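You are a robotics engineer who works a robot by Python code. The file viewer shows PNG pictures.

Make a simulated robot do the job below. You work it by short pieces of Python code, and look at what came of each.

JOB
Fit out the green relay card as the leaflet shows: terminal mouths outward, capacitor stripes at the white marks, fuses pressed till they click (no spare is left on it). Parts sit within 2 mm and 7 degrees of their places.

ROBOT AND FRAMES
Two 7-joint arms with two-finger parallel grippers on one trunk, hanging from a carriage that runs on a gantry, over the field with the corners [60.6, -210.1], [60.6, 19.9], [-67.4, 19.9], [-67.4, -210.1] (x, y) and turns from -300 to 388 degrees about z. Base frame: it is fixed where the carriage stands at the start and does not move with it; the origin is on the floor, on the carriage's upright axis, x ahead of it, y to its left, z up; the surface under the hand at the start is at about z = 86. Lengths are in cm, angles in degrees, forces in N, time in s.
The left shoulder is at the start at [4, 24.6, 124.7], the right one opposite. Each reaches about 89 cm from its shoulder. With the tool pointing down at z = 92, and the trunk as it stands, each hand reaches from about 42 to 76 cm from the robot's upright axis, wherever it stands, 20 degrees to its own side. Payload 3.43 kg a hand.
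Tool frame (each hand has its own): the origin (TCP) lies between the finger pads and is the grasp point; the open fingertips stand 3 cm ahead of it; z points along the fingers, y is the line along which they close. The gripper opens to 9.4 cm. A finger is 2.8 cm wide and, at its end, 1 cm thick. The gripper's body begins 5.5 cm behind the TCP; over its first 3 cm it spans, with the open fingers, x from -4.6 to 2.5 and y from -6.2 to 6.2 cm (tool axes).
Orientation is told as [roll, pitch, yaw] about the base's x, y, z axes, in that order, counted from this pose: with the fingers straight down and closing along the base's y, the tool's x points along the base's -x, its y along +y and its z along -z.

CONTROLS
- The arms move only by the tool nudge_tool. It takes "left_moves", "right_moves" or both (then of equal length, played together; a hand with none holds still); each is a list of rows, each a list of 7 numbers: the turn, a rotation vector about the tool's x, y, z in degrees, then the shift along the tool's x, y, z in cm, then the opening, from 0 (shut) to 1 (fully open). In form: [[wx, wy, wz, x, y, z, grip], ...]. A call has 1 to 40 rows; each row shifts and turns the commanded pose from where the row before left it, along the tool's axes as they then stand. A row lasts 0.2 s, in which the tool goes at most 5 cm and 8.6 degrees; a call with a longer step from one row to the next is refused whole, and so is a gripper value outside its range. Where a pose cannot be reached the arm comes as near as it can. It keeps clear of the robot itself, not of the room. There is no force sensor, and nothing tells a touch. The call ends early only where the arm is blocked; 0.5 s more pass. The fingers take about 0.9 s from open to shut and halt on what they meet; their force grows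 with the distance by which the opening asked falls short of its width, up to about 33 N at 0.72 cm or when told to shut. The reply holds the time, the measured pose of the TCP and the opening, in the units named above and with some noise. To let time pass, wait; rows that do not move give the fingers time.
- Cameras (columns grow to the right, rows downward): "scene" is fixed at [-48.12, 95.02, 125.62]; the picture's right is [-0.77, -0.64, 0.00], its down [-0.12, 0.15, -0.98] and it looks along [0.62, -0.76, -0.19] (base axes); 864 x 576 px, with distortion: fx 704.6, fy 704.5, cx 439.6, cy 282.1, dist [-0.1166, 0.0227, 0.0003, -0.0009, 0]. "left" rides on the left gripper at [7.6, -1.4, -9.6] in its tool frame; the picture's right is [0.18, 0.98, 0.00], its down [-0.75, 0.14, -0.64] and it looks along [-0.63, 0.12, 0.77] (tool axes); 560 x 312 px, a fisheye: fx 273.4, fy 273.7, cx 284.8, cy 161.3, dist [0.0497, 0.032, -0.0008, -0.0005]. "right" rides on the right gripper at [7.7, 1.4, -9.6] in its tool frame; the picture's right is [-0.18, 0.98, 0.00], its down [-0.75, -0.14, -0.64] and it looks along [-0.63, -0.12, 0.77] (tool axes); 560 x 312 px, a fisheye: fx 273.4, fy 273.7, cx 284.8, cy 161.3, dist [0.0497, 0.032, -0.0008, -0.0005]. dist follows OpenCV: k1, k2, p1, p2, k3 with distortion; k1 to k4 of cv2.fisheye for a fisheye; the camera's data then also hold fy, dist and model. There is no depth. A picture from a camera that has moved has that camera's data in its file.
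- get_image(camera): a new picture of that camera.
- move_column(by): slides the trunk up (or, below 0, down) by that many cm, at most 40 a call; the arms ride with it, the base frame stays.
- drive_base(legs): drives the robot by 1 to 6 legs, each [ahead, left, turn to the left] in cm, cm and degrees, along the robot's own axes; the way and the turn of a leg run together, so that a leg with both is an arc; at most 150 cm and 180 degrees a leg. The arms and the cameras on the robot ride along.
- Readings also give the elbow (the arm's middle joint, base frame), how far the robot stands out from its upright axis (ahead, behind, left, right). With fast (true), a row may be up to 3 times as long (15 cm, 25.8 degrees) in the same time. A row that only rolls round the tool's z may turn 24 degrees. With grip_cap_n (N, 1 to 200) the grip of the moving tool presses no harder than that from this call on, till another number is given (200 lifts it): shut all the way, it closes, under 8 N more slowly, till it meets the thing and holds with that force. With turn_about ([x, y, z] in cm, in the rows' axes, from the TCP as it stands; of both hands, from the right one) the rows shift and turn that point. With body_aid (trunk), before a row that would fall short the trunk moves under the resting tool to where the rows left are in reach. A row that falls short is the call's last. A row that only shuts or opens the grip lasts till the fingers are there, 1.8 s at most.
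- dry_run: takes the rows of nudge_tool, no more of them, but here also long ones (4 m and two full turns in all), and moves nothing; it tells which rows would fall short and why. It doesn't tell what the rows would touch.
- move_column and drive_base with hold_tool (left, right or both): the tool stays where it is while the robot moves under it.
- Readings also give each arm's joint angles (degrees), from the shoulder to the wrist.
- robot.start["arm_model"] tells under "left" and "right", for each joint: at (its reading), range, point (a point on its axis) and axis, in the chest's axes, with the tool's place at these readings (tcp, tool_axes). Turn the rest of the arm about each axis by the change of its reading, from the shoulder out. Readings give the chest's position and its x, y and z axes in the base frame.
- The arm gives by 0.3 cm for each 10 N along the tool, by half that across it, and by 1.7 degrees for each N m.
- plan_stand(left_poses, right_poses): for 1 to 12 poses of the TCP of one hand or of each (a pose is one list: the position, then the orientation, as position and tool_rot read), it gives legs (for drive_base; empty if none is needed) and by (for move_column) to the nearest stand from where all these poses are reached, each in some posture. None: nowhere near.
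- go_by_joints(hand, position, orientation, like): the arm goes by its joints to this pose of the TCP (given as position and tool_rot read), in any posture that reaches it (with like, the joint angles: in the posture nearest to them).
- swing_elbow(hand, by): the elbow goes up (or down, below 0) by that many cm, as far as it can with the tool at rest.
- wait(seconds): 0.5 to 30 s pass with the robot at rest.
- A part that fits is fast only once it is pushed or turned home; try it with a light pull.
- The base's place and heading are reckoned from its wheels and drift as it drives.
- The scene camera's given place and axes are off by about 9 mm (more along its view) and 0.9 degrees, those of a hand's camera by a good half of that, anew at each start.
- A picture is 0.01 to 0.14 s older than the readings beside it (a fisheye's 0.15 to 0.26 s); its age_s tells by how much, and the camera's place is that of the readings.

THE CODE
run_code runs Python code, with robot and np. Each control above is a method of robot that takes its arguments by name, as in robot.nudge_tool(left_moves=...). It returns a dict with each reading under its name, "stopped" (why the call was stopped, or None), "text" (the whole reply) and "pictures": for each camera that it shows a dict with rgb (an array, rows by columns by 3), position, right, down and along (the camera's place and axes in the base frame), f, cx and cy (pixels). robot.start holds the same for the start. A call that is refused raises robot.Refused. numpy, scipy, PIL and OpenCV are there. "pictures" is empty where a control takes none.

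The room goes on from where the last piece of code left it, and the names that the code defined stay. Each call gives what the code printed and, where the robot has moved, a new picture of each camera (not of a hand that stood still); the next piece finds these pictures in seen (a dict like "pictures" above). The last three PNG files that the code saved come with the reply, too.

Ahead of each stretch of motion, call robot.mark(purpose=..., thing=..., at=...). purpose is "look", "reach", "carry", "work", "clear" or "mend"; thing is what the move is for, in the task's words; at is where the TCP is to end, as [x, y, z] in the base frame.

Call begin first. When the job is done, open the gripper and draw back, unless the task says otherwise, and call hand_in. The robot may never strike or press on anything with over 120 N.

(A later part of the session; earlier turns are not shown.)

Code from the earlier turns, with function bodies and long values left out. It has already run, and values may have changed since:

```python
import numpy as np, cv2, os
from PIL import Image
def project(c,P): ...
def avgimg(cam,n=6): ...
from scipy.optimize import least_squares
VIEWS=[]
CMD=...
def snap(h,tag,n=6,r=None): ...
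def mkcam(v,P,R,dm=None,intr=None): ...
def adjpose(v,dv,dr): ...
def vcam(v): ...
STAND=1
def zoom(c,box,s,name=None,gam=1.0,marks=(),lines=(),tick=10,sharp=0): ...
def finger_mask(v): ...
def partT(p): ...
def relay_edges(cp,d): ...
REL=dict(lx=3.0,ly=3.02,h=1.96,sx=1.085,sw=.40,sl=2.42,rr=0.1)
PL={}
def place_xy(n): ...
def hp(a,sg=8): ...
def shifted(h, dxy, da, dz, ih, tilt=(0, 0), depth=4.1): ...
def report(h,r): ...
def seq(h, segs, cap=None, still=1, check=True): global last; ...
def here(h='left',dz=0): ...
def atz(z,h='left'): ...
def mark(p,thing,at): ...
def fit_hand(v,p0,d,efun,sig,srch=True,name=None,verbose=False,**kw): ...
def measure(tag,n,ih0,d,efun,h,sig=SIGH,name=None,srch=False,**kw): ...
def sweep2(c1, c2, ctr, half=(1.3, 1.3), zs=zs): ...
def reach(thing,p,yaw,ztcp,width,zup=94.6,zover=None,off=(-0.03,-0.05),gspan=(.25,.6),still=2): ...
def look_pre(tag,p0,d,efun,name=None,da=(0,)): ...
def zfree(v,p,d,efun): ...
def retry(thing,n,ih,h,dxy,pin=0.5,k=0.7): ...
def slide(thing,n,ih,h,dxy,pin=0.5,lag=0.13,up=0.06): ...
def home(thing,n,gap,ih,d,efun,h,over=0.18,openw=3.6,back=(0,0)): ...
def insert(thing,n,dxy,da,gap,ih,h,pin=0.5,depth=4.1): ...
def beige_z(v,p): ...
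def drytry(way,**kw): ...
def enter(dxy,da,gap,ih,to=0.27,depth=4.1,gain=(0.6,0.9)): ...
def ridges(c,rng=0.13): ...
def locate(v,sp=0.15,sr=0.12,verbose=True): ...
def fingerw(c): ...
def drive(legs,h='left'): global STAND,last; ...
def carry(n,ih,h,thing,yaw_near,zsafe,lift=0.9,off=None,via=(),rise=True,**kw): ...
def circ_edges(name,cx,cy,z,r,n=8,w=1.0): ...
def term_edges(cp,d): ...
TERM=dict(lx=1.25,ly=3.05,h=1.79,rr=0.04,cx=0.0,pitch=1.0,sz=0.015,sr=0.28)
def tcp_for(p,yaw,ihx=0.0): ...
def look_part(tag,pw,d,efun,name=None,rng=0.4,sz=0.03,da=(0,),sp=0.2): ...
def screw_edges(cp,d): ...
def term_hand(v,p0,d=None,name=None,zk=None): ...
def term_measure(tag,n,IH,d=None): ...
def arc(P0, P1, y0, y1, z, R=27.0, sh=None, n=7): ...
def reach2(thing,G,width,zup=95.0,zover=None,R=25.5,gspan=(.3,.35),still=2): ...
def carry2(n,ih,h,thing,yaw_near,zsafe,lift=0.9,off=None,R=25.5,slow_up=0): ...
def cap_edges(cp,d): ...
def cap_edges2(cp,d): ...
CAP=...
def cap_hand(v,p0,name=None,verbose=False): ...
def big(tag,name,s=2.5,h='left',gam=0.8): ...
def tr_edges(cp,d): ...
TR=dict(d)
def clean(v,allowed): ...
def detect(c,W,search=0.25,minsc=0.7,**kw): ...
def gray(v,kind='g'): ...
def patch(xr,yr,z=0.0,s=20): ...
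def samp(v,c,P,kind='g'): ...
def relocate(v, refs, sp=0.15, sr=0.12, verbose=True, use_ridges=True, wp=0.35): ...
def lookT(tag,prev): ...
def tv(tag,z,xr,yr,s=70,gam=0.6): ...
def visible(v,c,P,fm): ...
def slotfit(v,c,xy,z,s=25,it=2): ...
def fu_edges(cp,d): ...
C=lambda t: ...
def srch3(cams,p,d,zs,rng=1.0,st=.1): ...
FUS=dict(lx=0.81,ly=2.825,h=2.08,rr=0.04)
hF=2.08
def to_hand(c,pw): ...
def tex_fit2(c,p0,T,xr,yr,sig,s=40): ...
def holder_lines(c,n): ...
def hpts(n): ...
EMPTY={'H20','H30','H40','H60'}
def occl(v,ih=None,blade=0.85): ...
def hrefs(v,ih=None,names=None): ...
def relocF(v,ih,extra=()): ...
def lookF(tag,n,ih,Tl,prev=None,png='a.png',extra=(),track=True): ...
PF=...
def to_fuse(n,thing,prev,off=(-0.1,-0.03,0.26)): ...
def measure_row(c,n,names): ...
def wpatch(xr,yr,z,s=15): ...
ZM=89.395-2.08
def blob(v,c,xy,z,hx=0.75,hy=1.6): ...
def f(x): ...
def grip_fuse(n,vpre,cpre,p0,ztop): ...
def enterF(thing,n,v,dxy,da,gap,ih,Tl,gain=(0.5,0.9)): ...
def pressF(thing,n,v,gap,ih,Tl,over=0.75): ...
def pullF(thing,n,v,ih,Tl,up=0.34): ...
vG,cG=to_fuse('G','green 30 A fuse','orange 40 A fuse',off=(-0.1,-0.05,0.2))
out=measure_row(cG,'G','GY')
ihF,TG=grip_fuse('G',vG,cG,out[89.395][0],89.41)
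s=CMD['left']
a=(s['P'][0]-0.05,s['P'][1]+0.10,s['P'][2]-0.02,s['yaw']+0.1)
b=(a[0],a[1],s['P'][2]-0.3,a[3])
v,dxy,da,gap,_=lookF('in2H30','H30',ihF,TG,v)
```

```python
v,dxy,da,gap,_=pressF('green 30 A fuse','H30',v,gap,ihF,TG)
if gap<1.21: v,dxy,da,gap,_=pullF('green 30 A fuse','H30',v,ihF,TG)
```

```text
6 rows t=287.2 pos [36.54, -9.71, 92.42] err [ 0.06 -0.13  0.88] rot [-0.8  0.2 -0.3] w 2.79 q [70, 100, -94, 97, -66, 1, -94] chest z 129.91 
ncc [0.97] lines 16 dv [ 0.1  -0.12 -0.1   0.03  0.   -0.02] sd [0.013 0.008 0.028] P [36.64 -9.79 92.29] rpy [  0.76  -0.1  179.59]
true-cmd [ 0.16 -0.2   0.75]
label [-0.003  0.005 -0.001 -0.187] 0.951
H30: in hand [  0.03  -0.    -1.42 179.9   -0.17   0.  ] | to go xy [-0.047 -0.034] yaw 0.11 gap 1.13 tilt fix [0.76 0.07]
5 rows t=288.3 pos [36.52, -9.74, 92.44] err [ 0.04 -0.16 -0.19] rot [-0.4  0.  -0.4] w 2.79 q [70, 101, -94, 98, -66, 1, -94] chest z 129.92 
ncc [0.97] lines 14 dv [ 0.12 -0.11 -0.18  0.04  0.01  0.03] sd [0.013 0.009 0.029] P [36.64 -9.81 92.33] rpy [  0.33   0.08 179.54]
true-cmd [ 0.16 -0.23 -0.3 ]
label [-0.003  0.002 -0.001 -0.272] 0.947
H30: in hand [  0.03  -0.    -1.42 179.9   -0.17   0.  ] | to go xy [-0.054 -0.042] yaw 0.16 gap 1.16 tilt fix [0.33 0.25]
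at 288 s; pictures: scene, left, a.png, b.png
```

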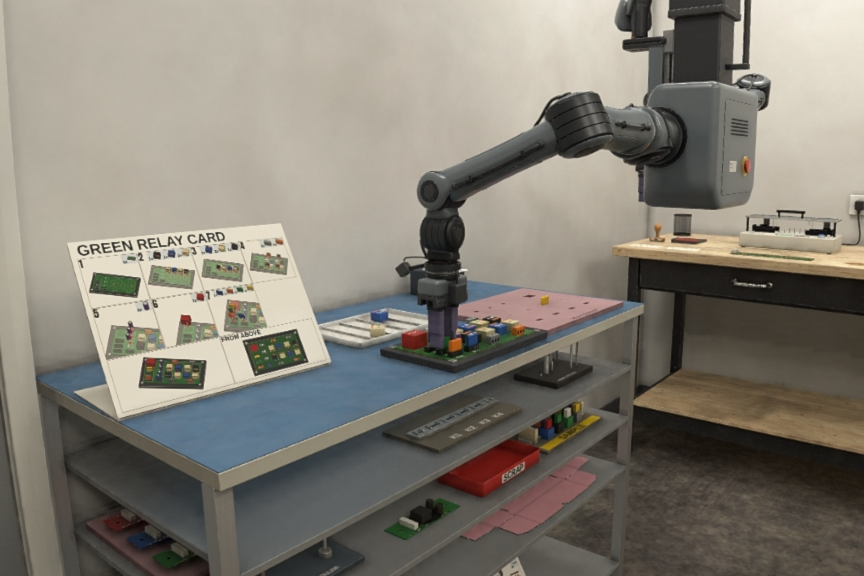

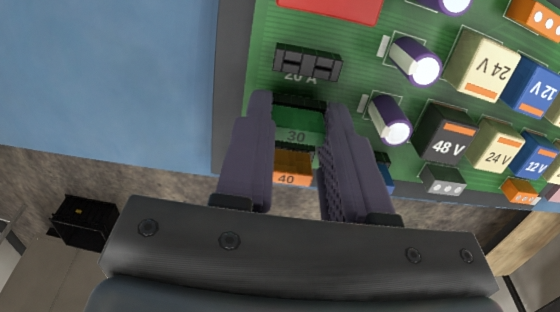

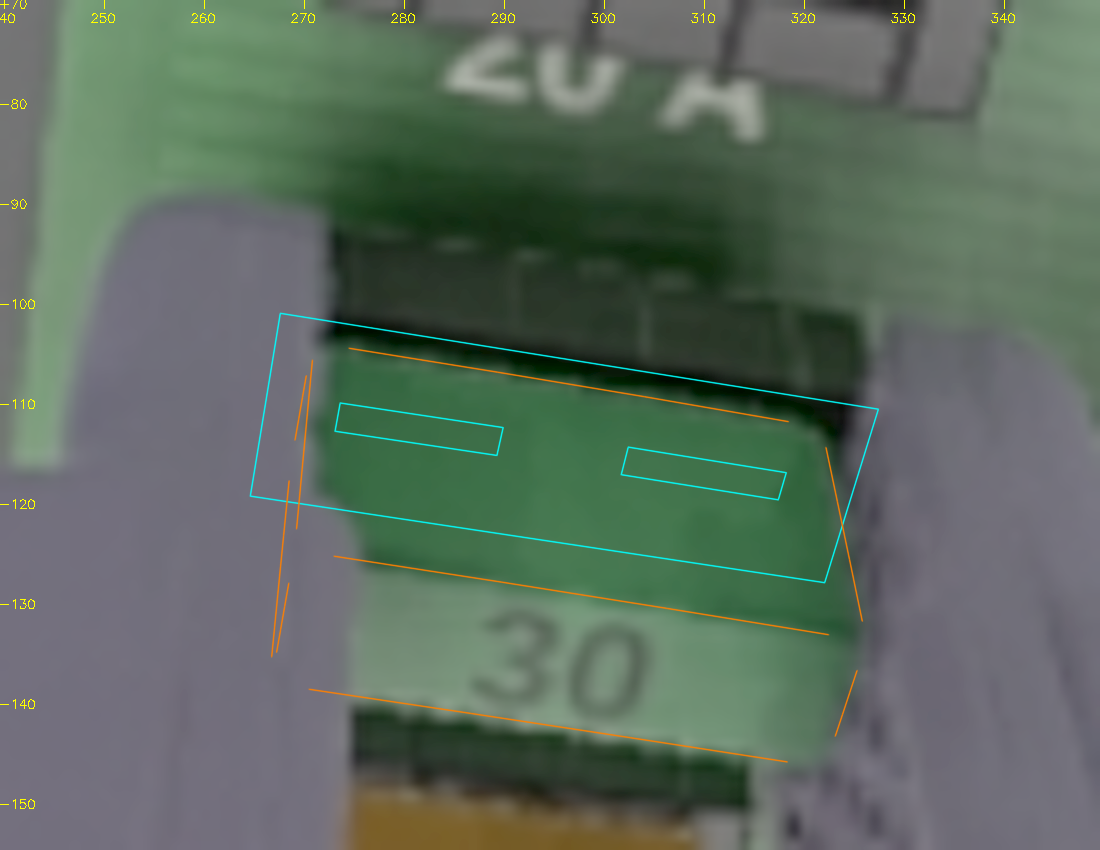

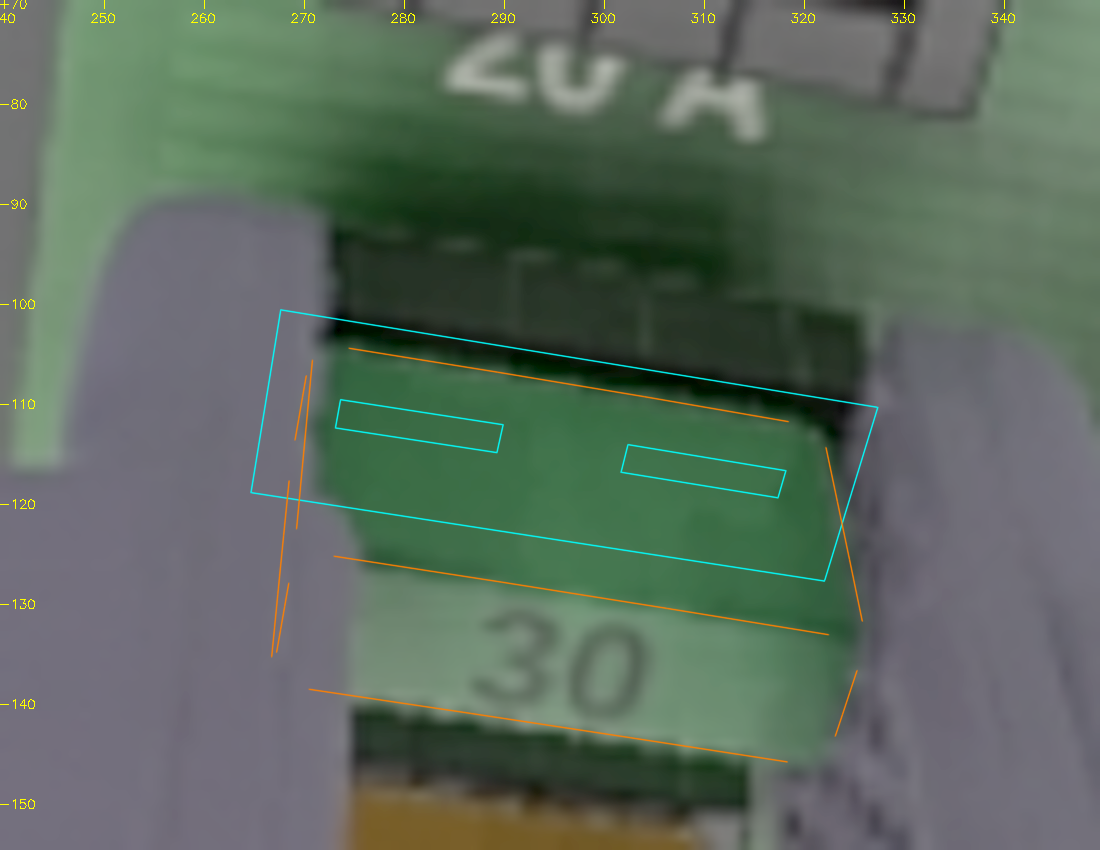

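```python
EMPTY.discard('H30')
PF['Y'][:2]=[46.07,-64.12]
vY,cY=to_fuse('Y','yellow 20 A fuse','green 30 A fuse',off=(-0.03,-0.12,0.22))
out=measure_row(cY,'Y','Y')
feat=[]
for (x,y,z,hx) in [(46.08,-48.0,ZM,.5),(46.06,-56.0,ZM,.5),(46.02,-72.0,ZM,.5),(38.12,-47.99,ZM,.75),(38.08,-55.98,ZM,.75)]:
    try:
        b=blob(vY,cY,(x+.03,y-.15),z,hx=hx); print(b.round(3)); feat.append((project(cY,np.r_[b,z]),np.array([x,y,z]),0.4))
    except Exception as e: print(e)
q=out[89.395]; feat.append((project(cY,q[0][:3]-[0,0,.7]),np.array([46.03,-64.0,89.395-.7]),0.6))
def f(x):
    c=mkcam(vY,*adjpose(vY,x,np.zeros(3))); return np.concatenate([(project(c,X)-uv)/s_ for uv,X,s_ in feat]+[x[:3]/[.2,.2,.08],x[3:]/.15])
r=least_squares(f,np.zeros(6)); print(r.x.round(3),np.sqrt(np.diag(np.linalg.inv(r.jac.T@r.jac))).round(3),r.fun.round(1))
zoom(cY,(0,50,560,240),2,'a.png',marks=[f_[0] for f_ in feat],tick=0);
```

```text
1 rows t=289.2 pos [36.6, -9.55, 92.66] err [0.12 0.03 0.03] rot [-0.2  0.  -0.3] w 3.9 q [70, 101, -94, 98, -66, 1, -93] chest z 129.94 
22 rows t=293.6 pos [46.02, -64.03, 91.13] err [-0.08 -0.03  0.38] rot [-0.1 -0.1 -0. ] w 3.9 q [91, 23, -115, 115, -67, -10, 1] chest z 129.62 
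tool [ 46.021 -64.063  91.085] true-cmd [-0.08 -0.06  0.33]
89.395 {'Y': [46.154, -64.093, -0.015]}
89.295 {'Y': [46.099, -64.118, 0.084]}
[ 46.175 -48.173]
[ 46.156 -56.154]
[ 46.114 -72.109]
[ 38.222 -48.174]
[ 38.19  -56.116]
[-0.079  0.121  0.037  0.039 -0.029 -0.04 ] [0.02  0.02  0.023 0.101 0.127 0.076] [ 0.1  0.1 -0.5 -0.  -0.2 -0.2 -0.4 -0.4  0.3 -0.1  0.6  0.7 -0.4  0.6  0.5  0.3 -0.2 -0.3]
at 294 s; pictures: scene, left, a.png
```

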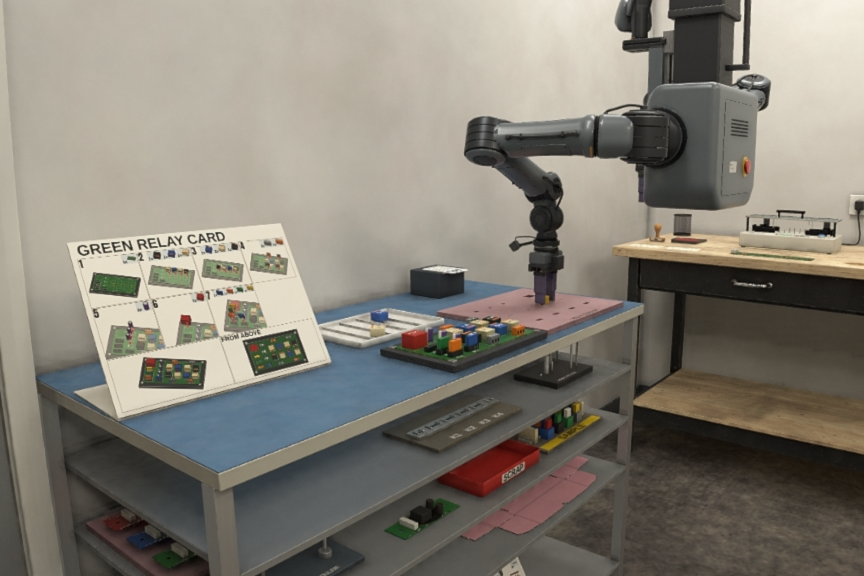

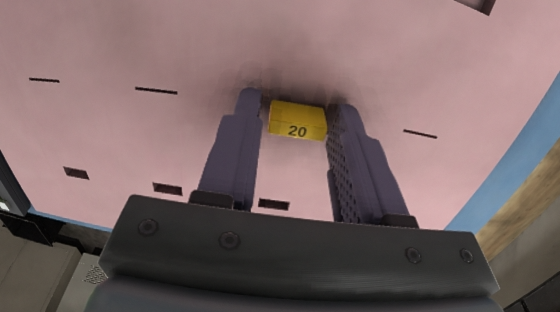

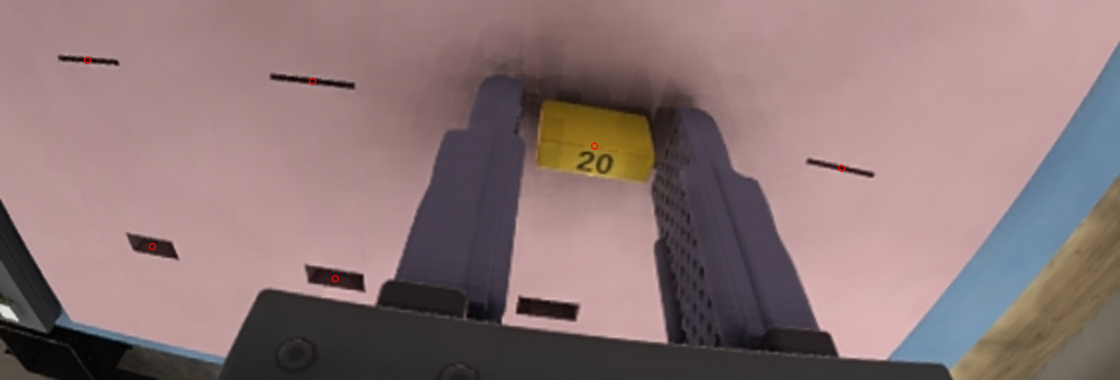

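```python
ihF,TY=grip_fuse('Y',vY,cY,out[89.395][0],89.358)
print(ihF)
carry2('H20',ihF,hF,'yellow 20 A fuse',180,97.5,lift=2.45,off=(0.07-0.02,-0.18-0.025,-0.1))
v,dxy,da,gap,_=lookF('hovH20','H20',ihF,TY)
```

```text
before [ -0.11    0.03   -1.727 179.903   0.114   0.175]
t=294.4 pos [46.02, -64.05, 91.12] err [-0.08 -0.05  0.37] rot [-0.1 -0.1 -0. ] w 2.78 q [91, 23, -115, 115, -67, -10, 1] chest z 129.62 
label [ -0.05   -0.009  -1.727 179.716   0.114   0.174] 0.971
edges [ -0.053  -0.005  -1.727 179.51    0.141   0.173]
[ -0.05142105  -0.00886417  -1.72661113 179.88380784   0.11429348   0.        ]
25 rows t=299.5 pos [39.46, -9.86, 94.1] err [ 0.09 -0.16  0.08] rot [-0.5  0.  -0.1] w 2.78 q [92, 98, -108, 94, -74, -1, -94] chest z 129.97 
ncc [0.93] lines 21 dv [ 0.01 -0.09 -0.14  0.08  0.    0.06] sd [0.02  0.011 0.034] P [39.42 -9.86 93.91] rpy [  0.42  -0.04 179.65]
true-cmd [ 0.04 -0.16 -0.12]
label [-0.003  0.004 -0.001  0.004] 0.985
H20: in hand [ -0.05  -0.01  -1.73 179.88   0.11   0.  ] | to go xy [ 0.013 -0.012] yaw 0.07 gap 2.43 tilt fix [ 0.41 -0.16]
at 300 s; pictures: scene, left, a.png
```

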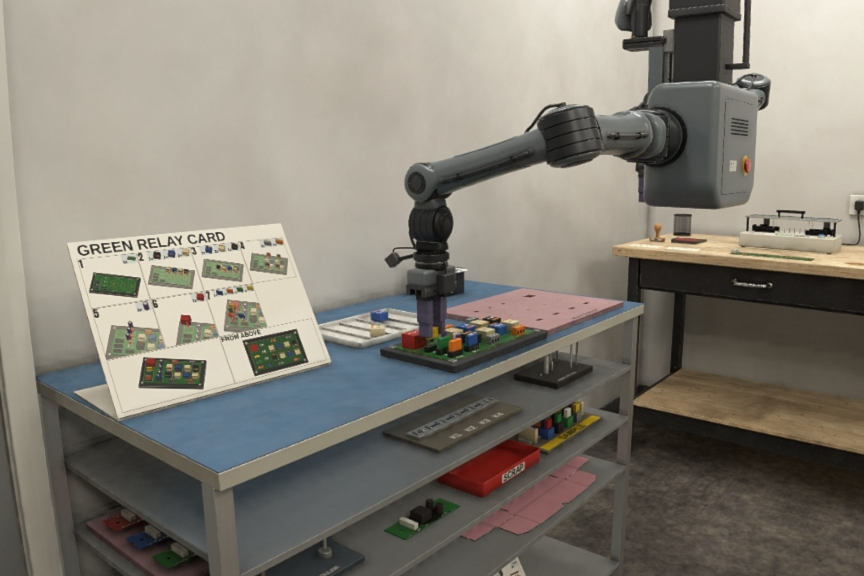

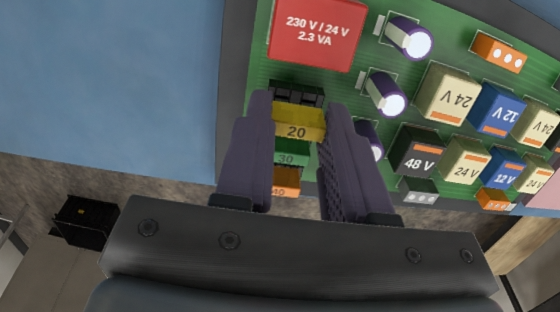

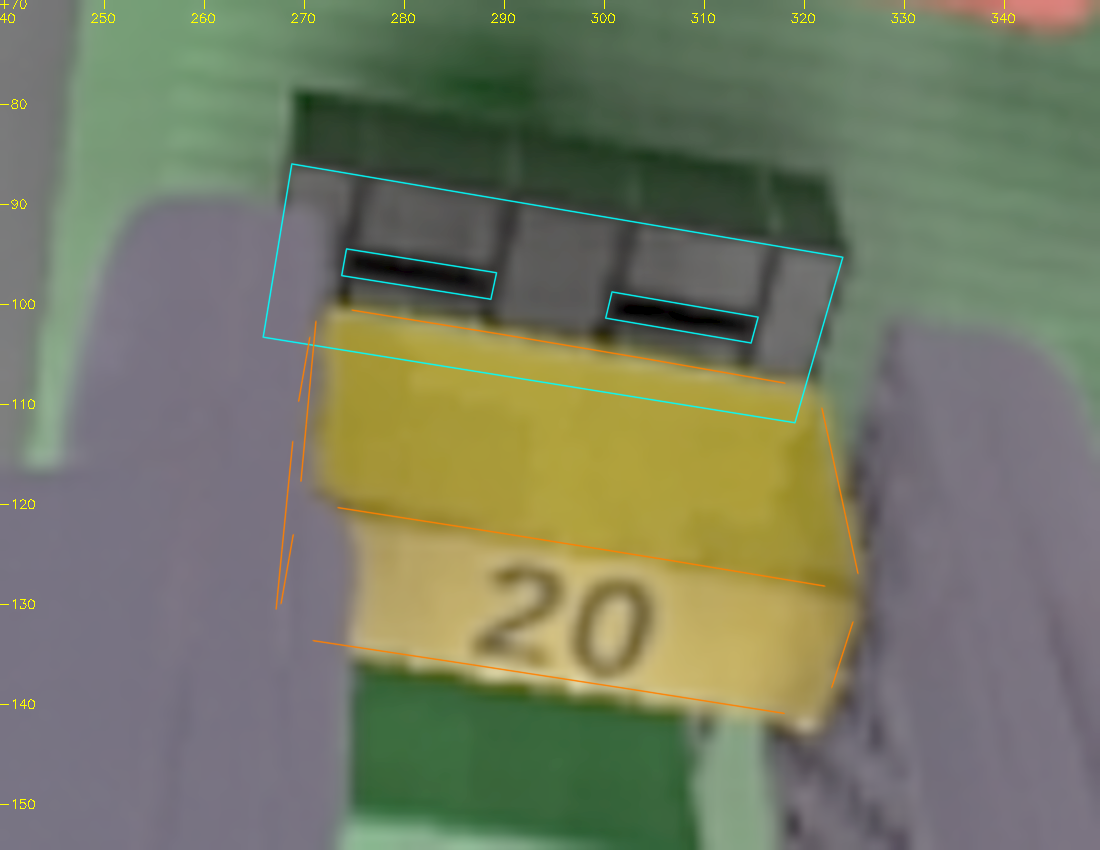

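```python
vr=v; cr=vcam(vr)
PX=[patch((3.7,5.5),(15.0,18.3),2.98,s=12),patch((1.4,3.4),(5.9,8.2),1.96,s=12),patch((-3.4,-1.4),(5.9,8.2),1.96,s=12),patch((1.4,3.4),(-3.4,-1.3),1.96,s=10)]
XR=[(P,samp(vr,cr,P,'m'),'m') for P in PX]
_relocF=relocF
def relocF(v,ih,extra=()): return _relocF(v,ih,XR)
mark('work','yellow 20 A fuse',here(dz=-(gap-1.1)))
a=shifted('left',np.array([0.015,0.01]),da*.7,-0.22,ihF,depth=4.5); b=list(a); b[2]=CMD['left']['P'][2]-(gap-1.48)
seq('left',[([a],dict(v=.5,acc=3)),([b],dict(v=.25,acc=3))],still=2)
v,dxy,da,gap,_=lookF('inH20','H20',ihF,TY,v)
```

```text
6 rows t=300.8 pos [39.42, -9.82, 93.2] err [ 0.03 -0.13  0.13] rot [-0.4  0.1 -0.2] w 2.78 q [91, 97, -109, 94, -72, -1, -94] chest z 129.98 
ncc [0.99, 1.0, 0.99, 1.0] lines 20 dv [ 0.03 -0.09 -0.14  0.07 -0.02  0.09] sd [0.006 0.005 0.017] P [39.4  -9.87 93.1 ] rpy [  0.36  -0.08 179.69]
true-cmd [ 0.02 -0.18  0.03]
label [-0.003  0.004 -0.001 -0.09 ] 0.983
H20: in hand [ -0.05  -0.01  -1.73 179.88   0.11   0.  ] | to go xy [ 0.028 -0.002] yaw 0.02 gap 1.63 tilt fix [ 0.36 -0.2 ]
at 301 s; pictures: scene, left, a.png
```

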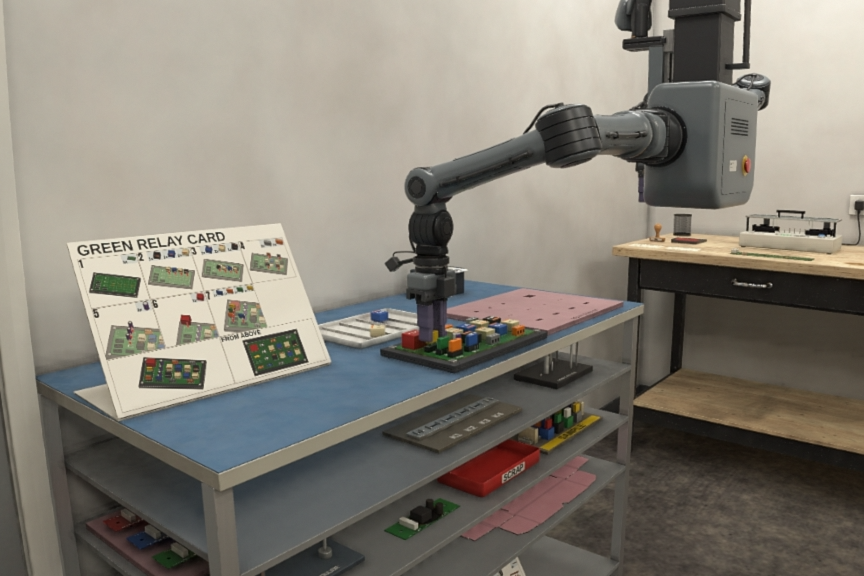

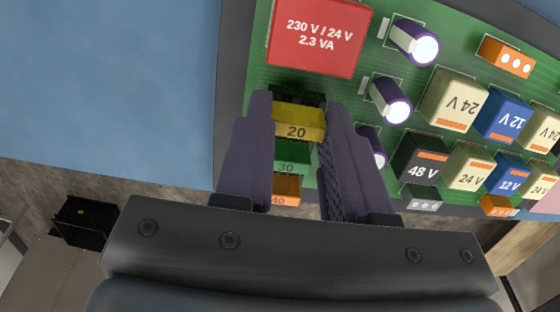

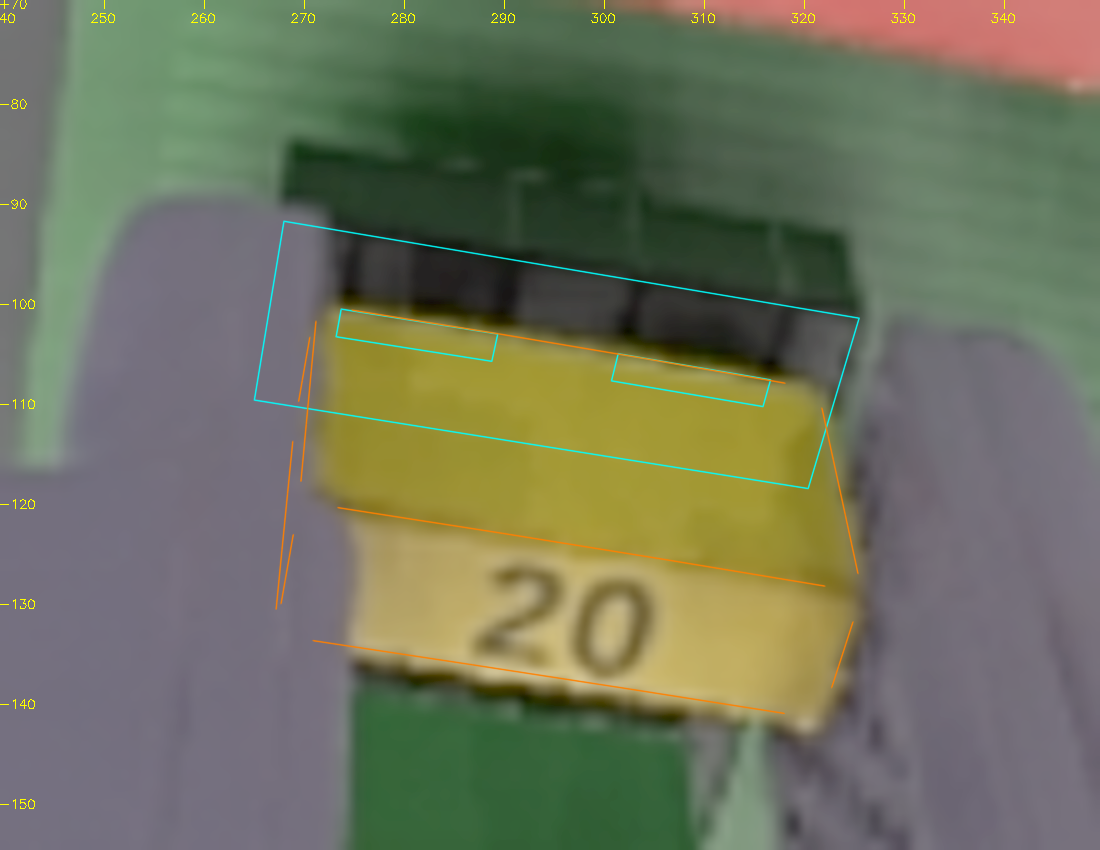

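```python
v,dxy,da,gap,_=pressF('yellow 20 A fuse','H20',v,gap,ihF,TY,over=0.72)
if gap<1.21: v,dxy,da,gap,_=pullF('yellow 20 A fuse','H20',v,ihF,TY,up=0.38)
```

```text
6 rows t=302.1 pos [39.39, -9.94, 92.54] err [ 0.   -0.25  0.66] rot [-0.3  0.1 -0.1] w 2.78 q [90, 97, -110, 93, -71, -1, -94] chest z 129.93 
ncc [0.99, 1.0, 0.99, 0.94] lines 18 dv [ 0.   -0.   -0.05 -0.15  0.03 -0.01] sd [0.006 0.005 0.017] P [39.42 -9.84 92.47] rpy [  0.39  -0.2  179.66]
true-cmd [ 0.03 -0.16  0.58]
label [-0.003  0.005 -0.001  0.043] 0.983
H20: in hand [ -0.05  -0.01  -1.73 179.88   0.11   0.  ] | to go xy [ 0.022 -0.027] yaw 0.05 gap 0.99 tilt fix [ 0.39 -0.32]
5 rows t=303.2 pos [39.37, -9.96, 92.56] err [-0.02 -0.27 -0.29] rot [-0.  -0.1 -0.2] w 2.78 q [90, 97, -110, 94, -70, -1, -94] chest z 129.91 
ncc [0.99, 1.0, 1.0, 0.94] lines 18 dv [ 0.04  0.01 -0.12  0.05  0.03  0.06] sd [0.005 0.005 0.016] P [39.39 -9.89 92.46] rpy [ -0.08   0.09 179.72]
true-cmd [ 0.   -0.2  -0.39]
label [-0.003  0.003 -0.001 -0.074] 0.985
H20: in hand [ -0.05  -0.01  -1.73 179.88   0.11   0.  ] | to go xy [ 0.028 -0.022] yaw -0.01 gap 0.99 tilt fix [-0.08 -0.03]
at 303 s; pictures: scene, left, a.png, b.png
```

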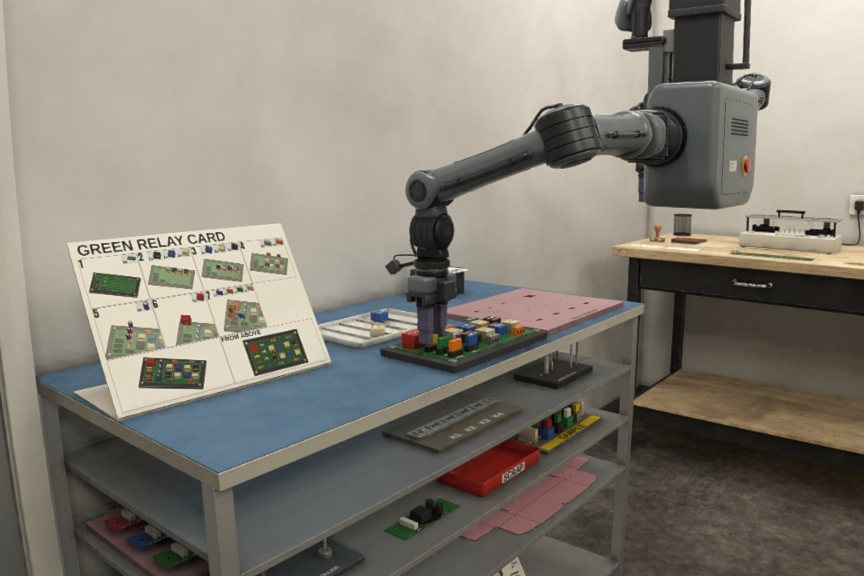

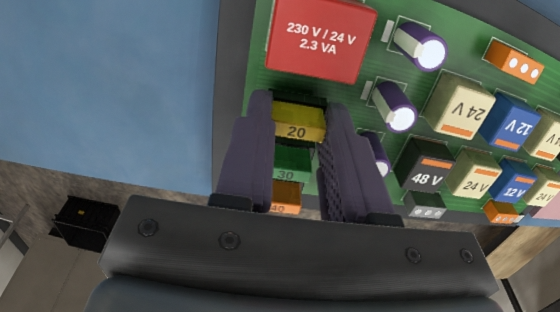

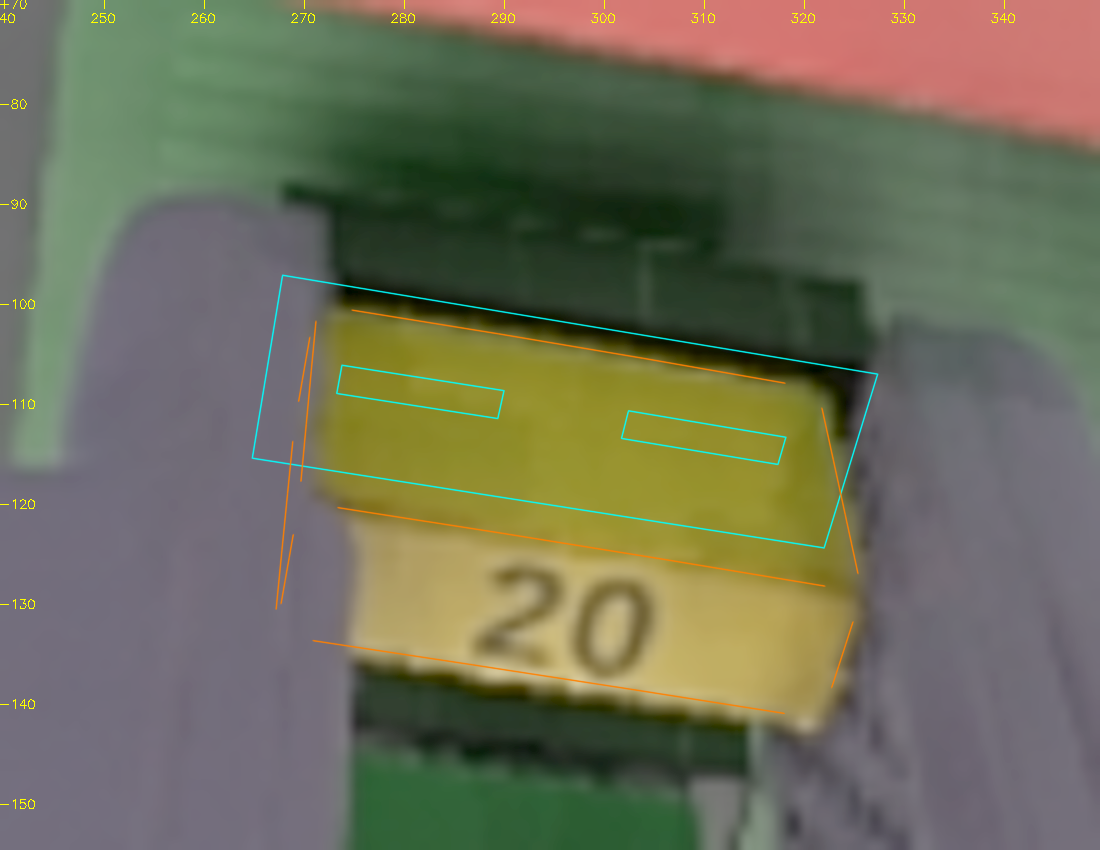

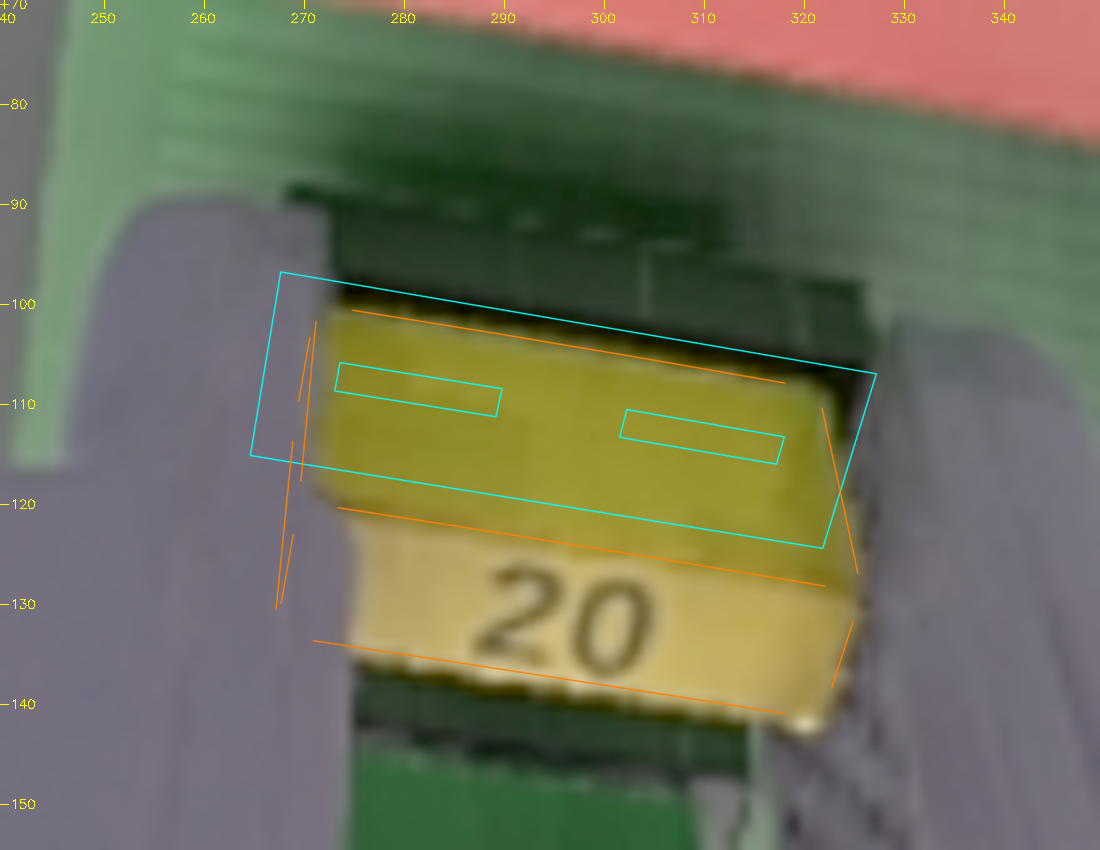

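```python
EMPTY.discard('H20'); relocF=_relocF
E=(37.0,-22.0,109.0,180.0)
mark('clear','yellow 20 A fuse',E)
seq('left',[('grip',3.9)],still=0)
seq('left',[([atz(100.0),E],dict(width=9.4,gspan=(.45,.8),rad=3.0,acc=1.1))],still=2)
v=snap('left','final',12); v['st']=STAND; v['det']={}; vfin=v
big_=(255*(np.clip(v['rgb'],0,255)/255.)**.8).astype(np.uint8); Image.fromarray(cv2.resize(big_,None,fx=2.6,fy=2.6,interpolation=cv2.INTER_CUBIC)).save('a.png')
cs,_=avgimg('scene',12); zoom(cs,(375,300,555,378),8,'b.png',gam=.8,tick=0);
```

```text
1 rows t=304.0 pos [39.33, -9.76, 92.81] err [-0.06 -0.07 -0.04] rot [-0.  -0.1 -0.2] w 3.87 q [90, 97, -109, 94, -71, -1, -94] chest z 129.93 
11 rows t=306.6 pos [37.1, -22.18, 109.06] err [ 0.1  -0.18  0.06] rot [-0.2  0.  -0.1] w 9.4 q [43, 110, -43, 127, -83, 13, -66] chest z 129.9
at 307 s; pictures: scene, left, a.png, b.png
```

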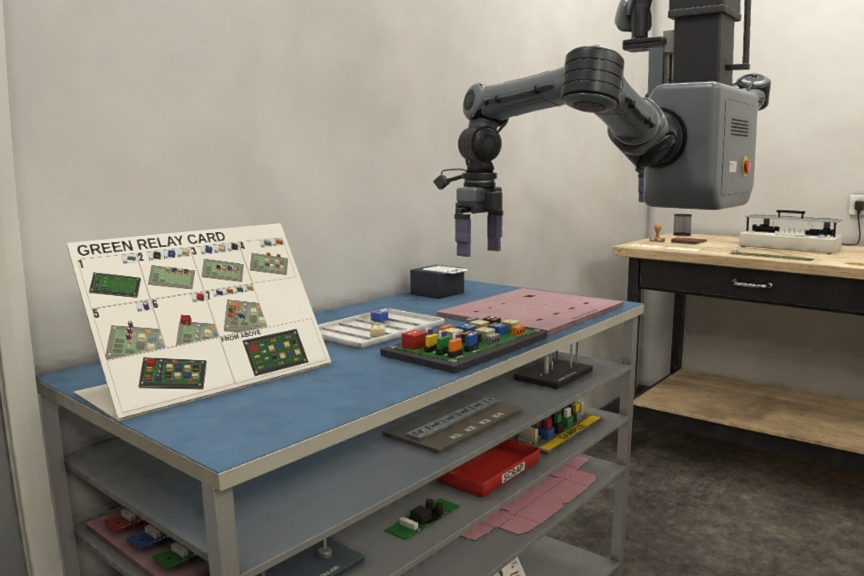

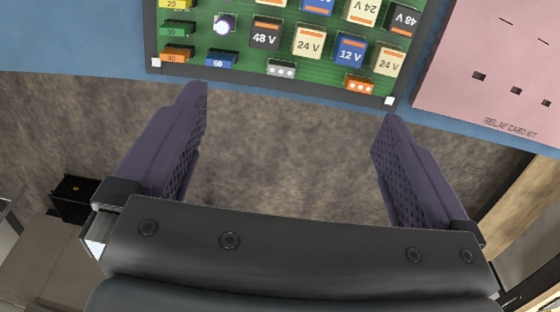

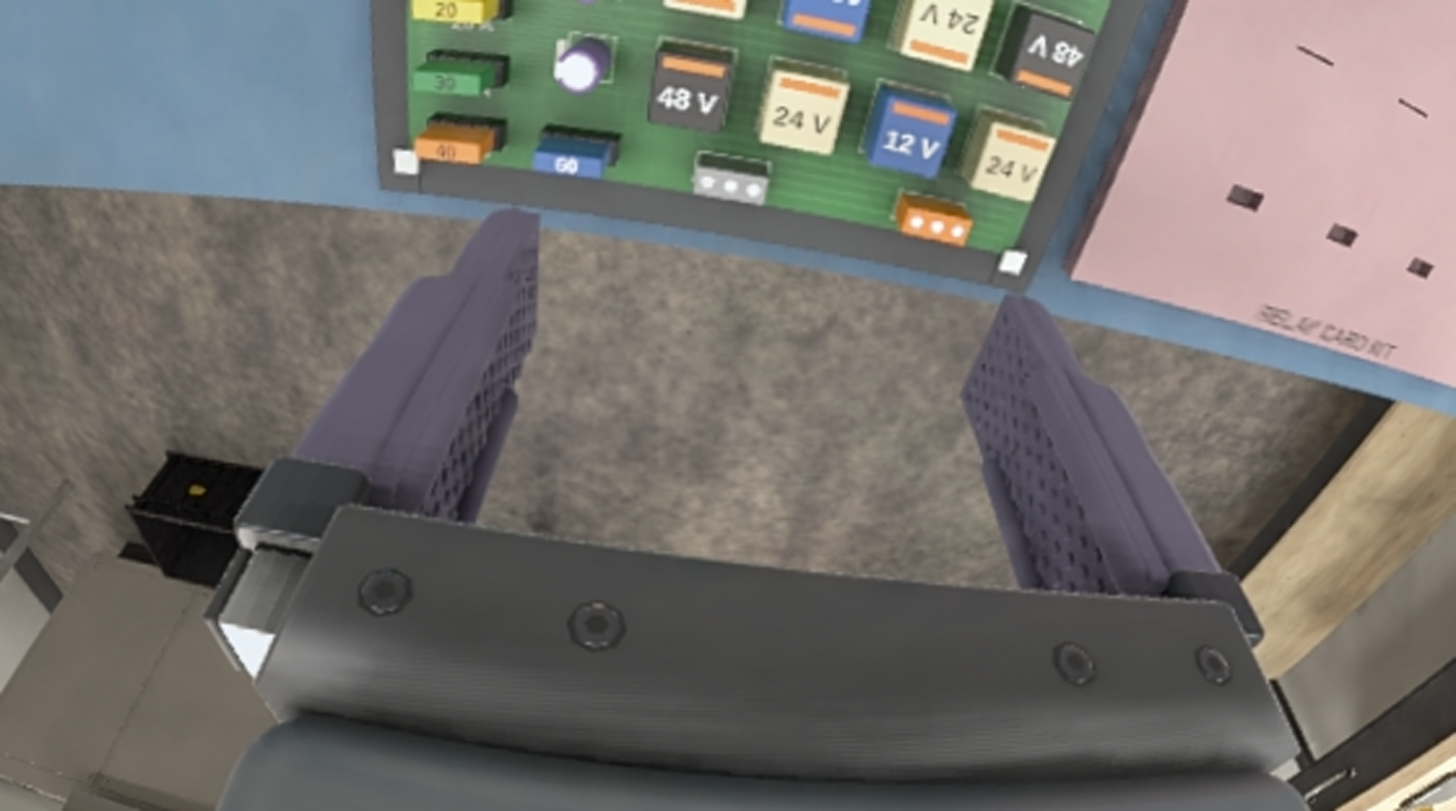

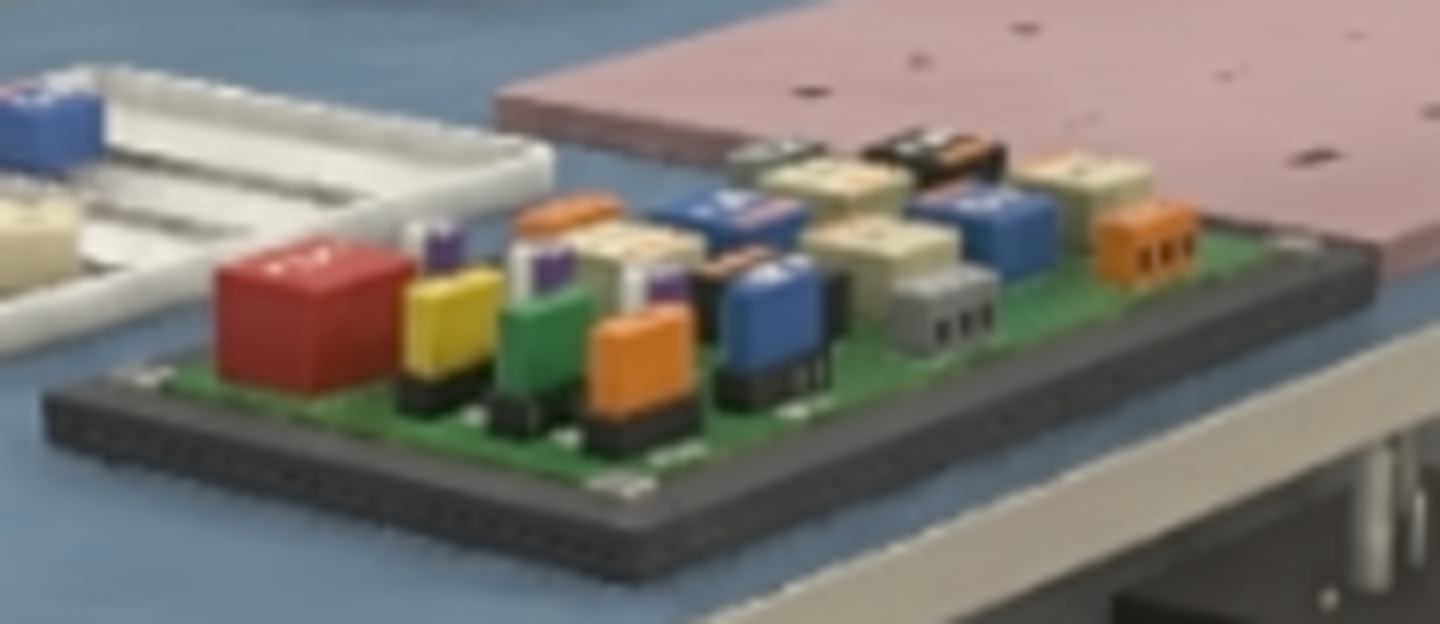

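```python
V={(u.get('h'),u.get('tag')):u for u in VIEWS}
vfin['dv']=np.array([0.05,-0.1,-0.08,0,0,0.]); cf=locate(vfin)
print(CAP)
tags=['hovT1c','homeT1','hovH60','pull2H60','hovH40','pullH40','hovH30','pullH30','hovH20','pullH20','final']
CM={t:vcam(V[('left',t)]) for t in tags}; FMk={t:finger_mask(CM[t]) for t in tags}
def draw_all(t,name,box,s):
    c=CM[t]; L=[]
    for n,(xy,a) in PL.items():
        X,ya=place_xy(n)
        if n[0]=='H': d,ef,h=FUS,fu_edges,1.11+2.08
        elif n=='T1': d,ef,h=TR,tr_edges,2.98
        elif n[0]=='T': d,ef,h=TERM,term_edges,TERM['h']
        elif n[0]=='C': d,ef,h=CAP,cap_edges2,CAP['h']
        else: d,ef,h=REL,relay_edges,REL['h']
        t_,R=partT([X[0],X[1],X[2]+h,ya,0,0])
        for nm,A,B,w in ef(R.T@(c['position']-t_),d):
            if abs(A[2])<.15 and abs(B[2])<.15: L.append(project(c,np.linspace(R@A+t_,R@B+t_,4)))
    return zoom(c,box,s,name,gam=.8,lines=L,tick=0)
draw_all('final','a.png',(140,0,440,110),5); draw_all('pullH20','b.png',(250,0,560,230),4.5); draw_all('homeT1','c.png',(330,70,560,245),6);
```

```text
rings 0 lines 13 rms 0.03 dv [-0.04  0.02 -0.05  0.01  0.01  0.01] P [ 37.11 -22.16 108.96] rpy [  0.19   0.03 179.93]
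{'r': np.float64(0.8879832441044684), 'h': np.float64(2.882928403302401), 'rt': 0.83, 'rd': np.float64(0.6990314888663818), 'sx': 0.82, 'sw': np.float64(0.40624199131821936), 'sh': np.float64(2.8206036170584747)}
at 307 s; pictures: a.png, b.png, c.png
```

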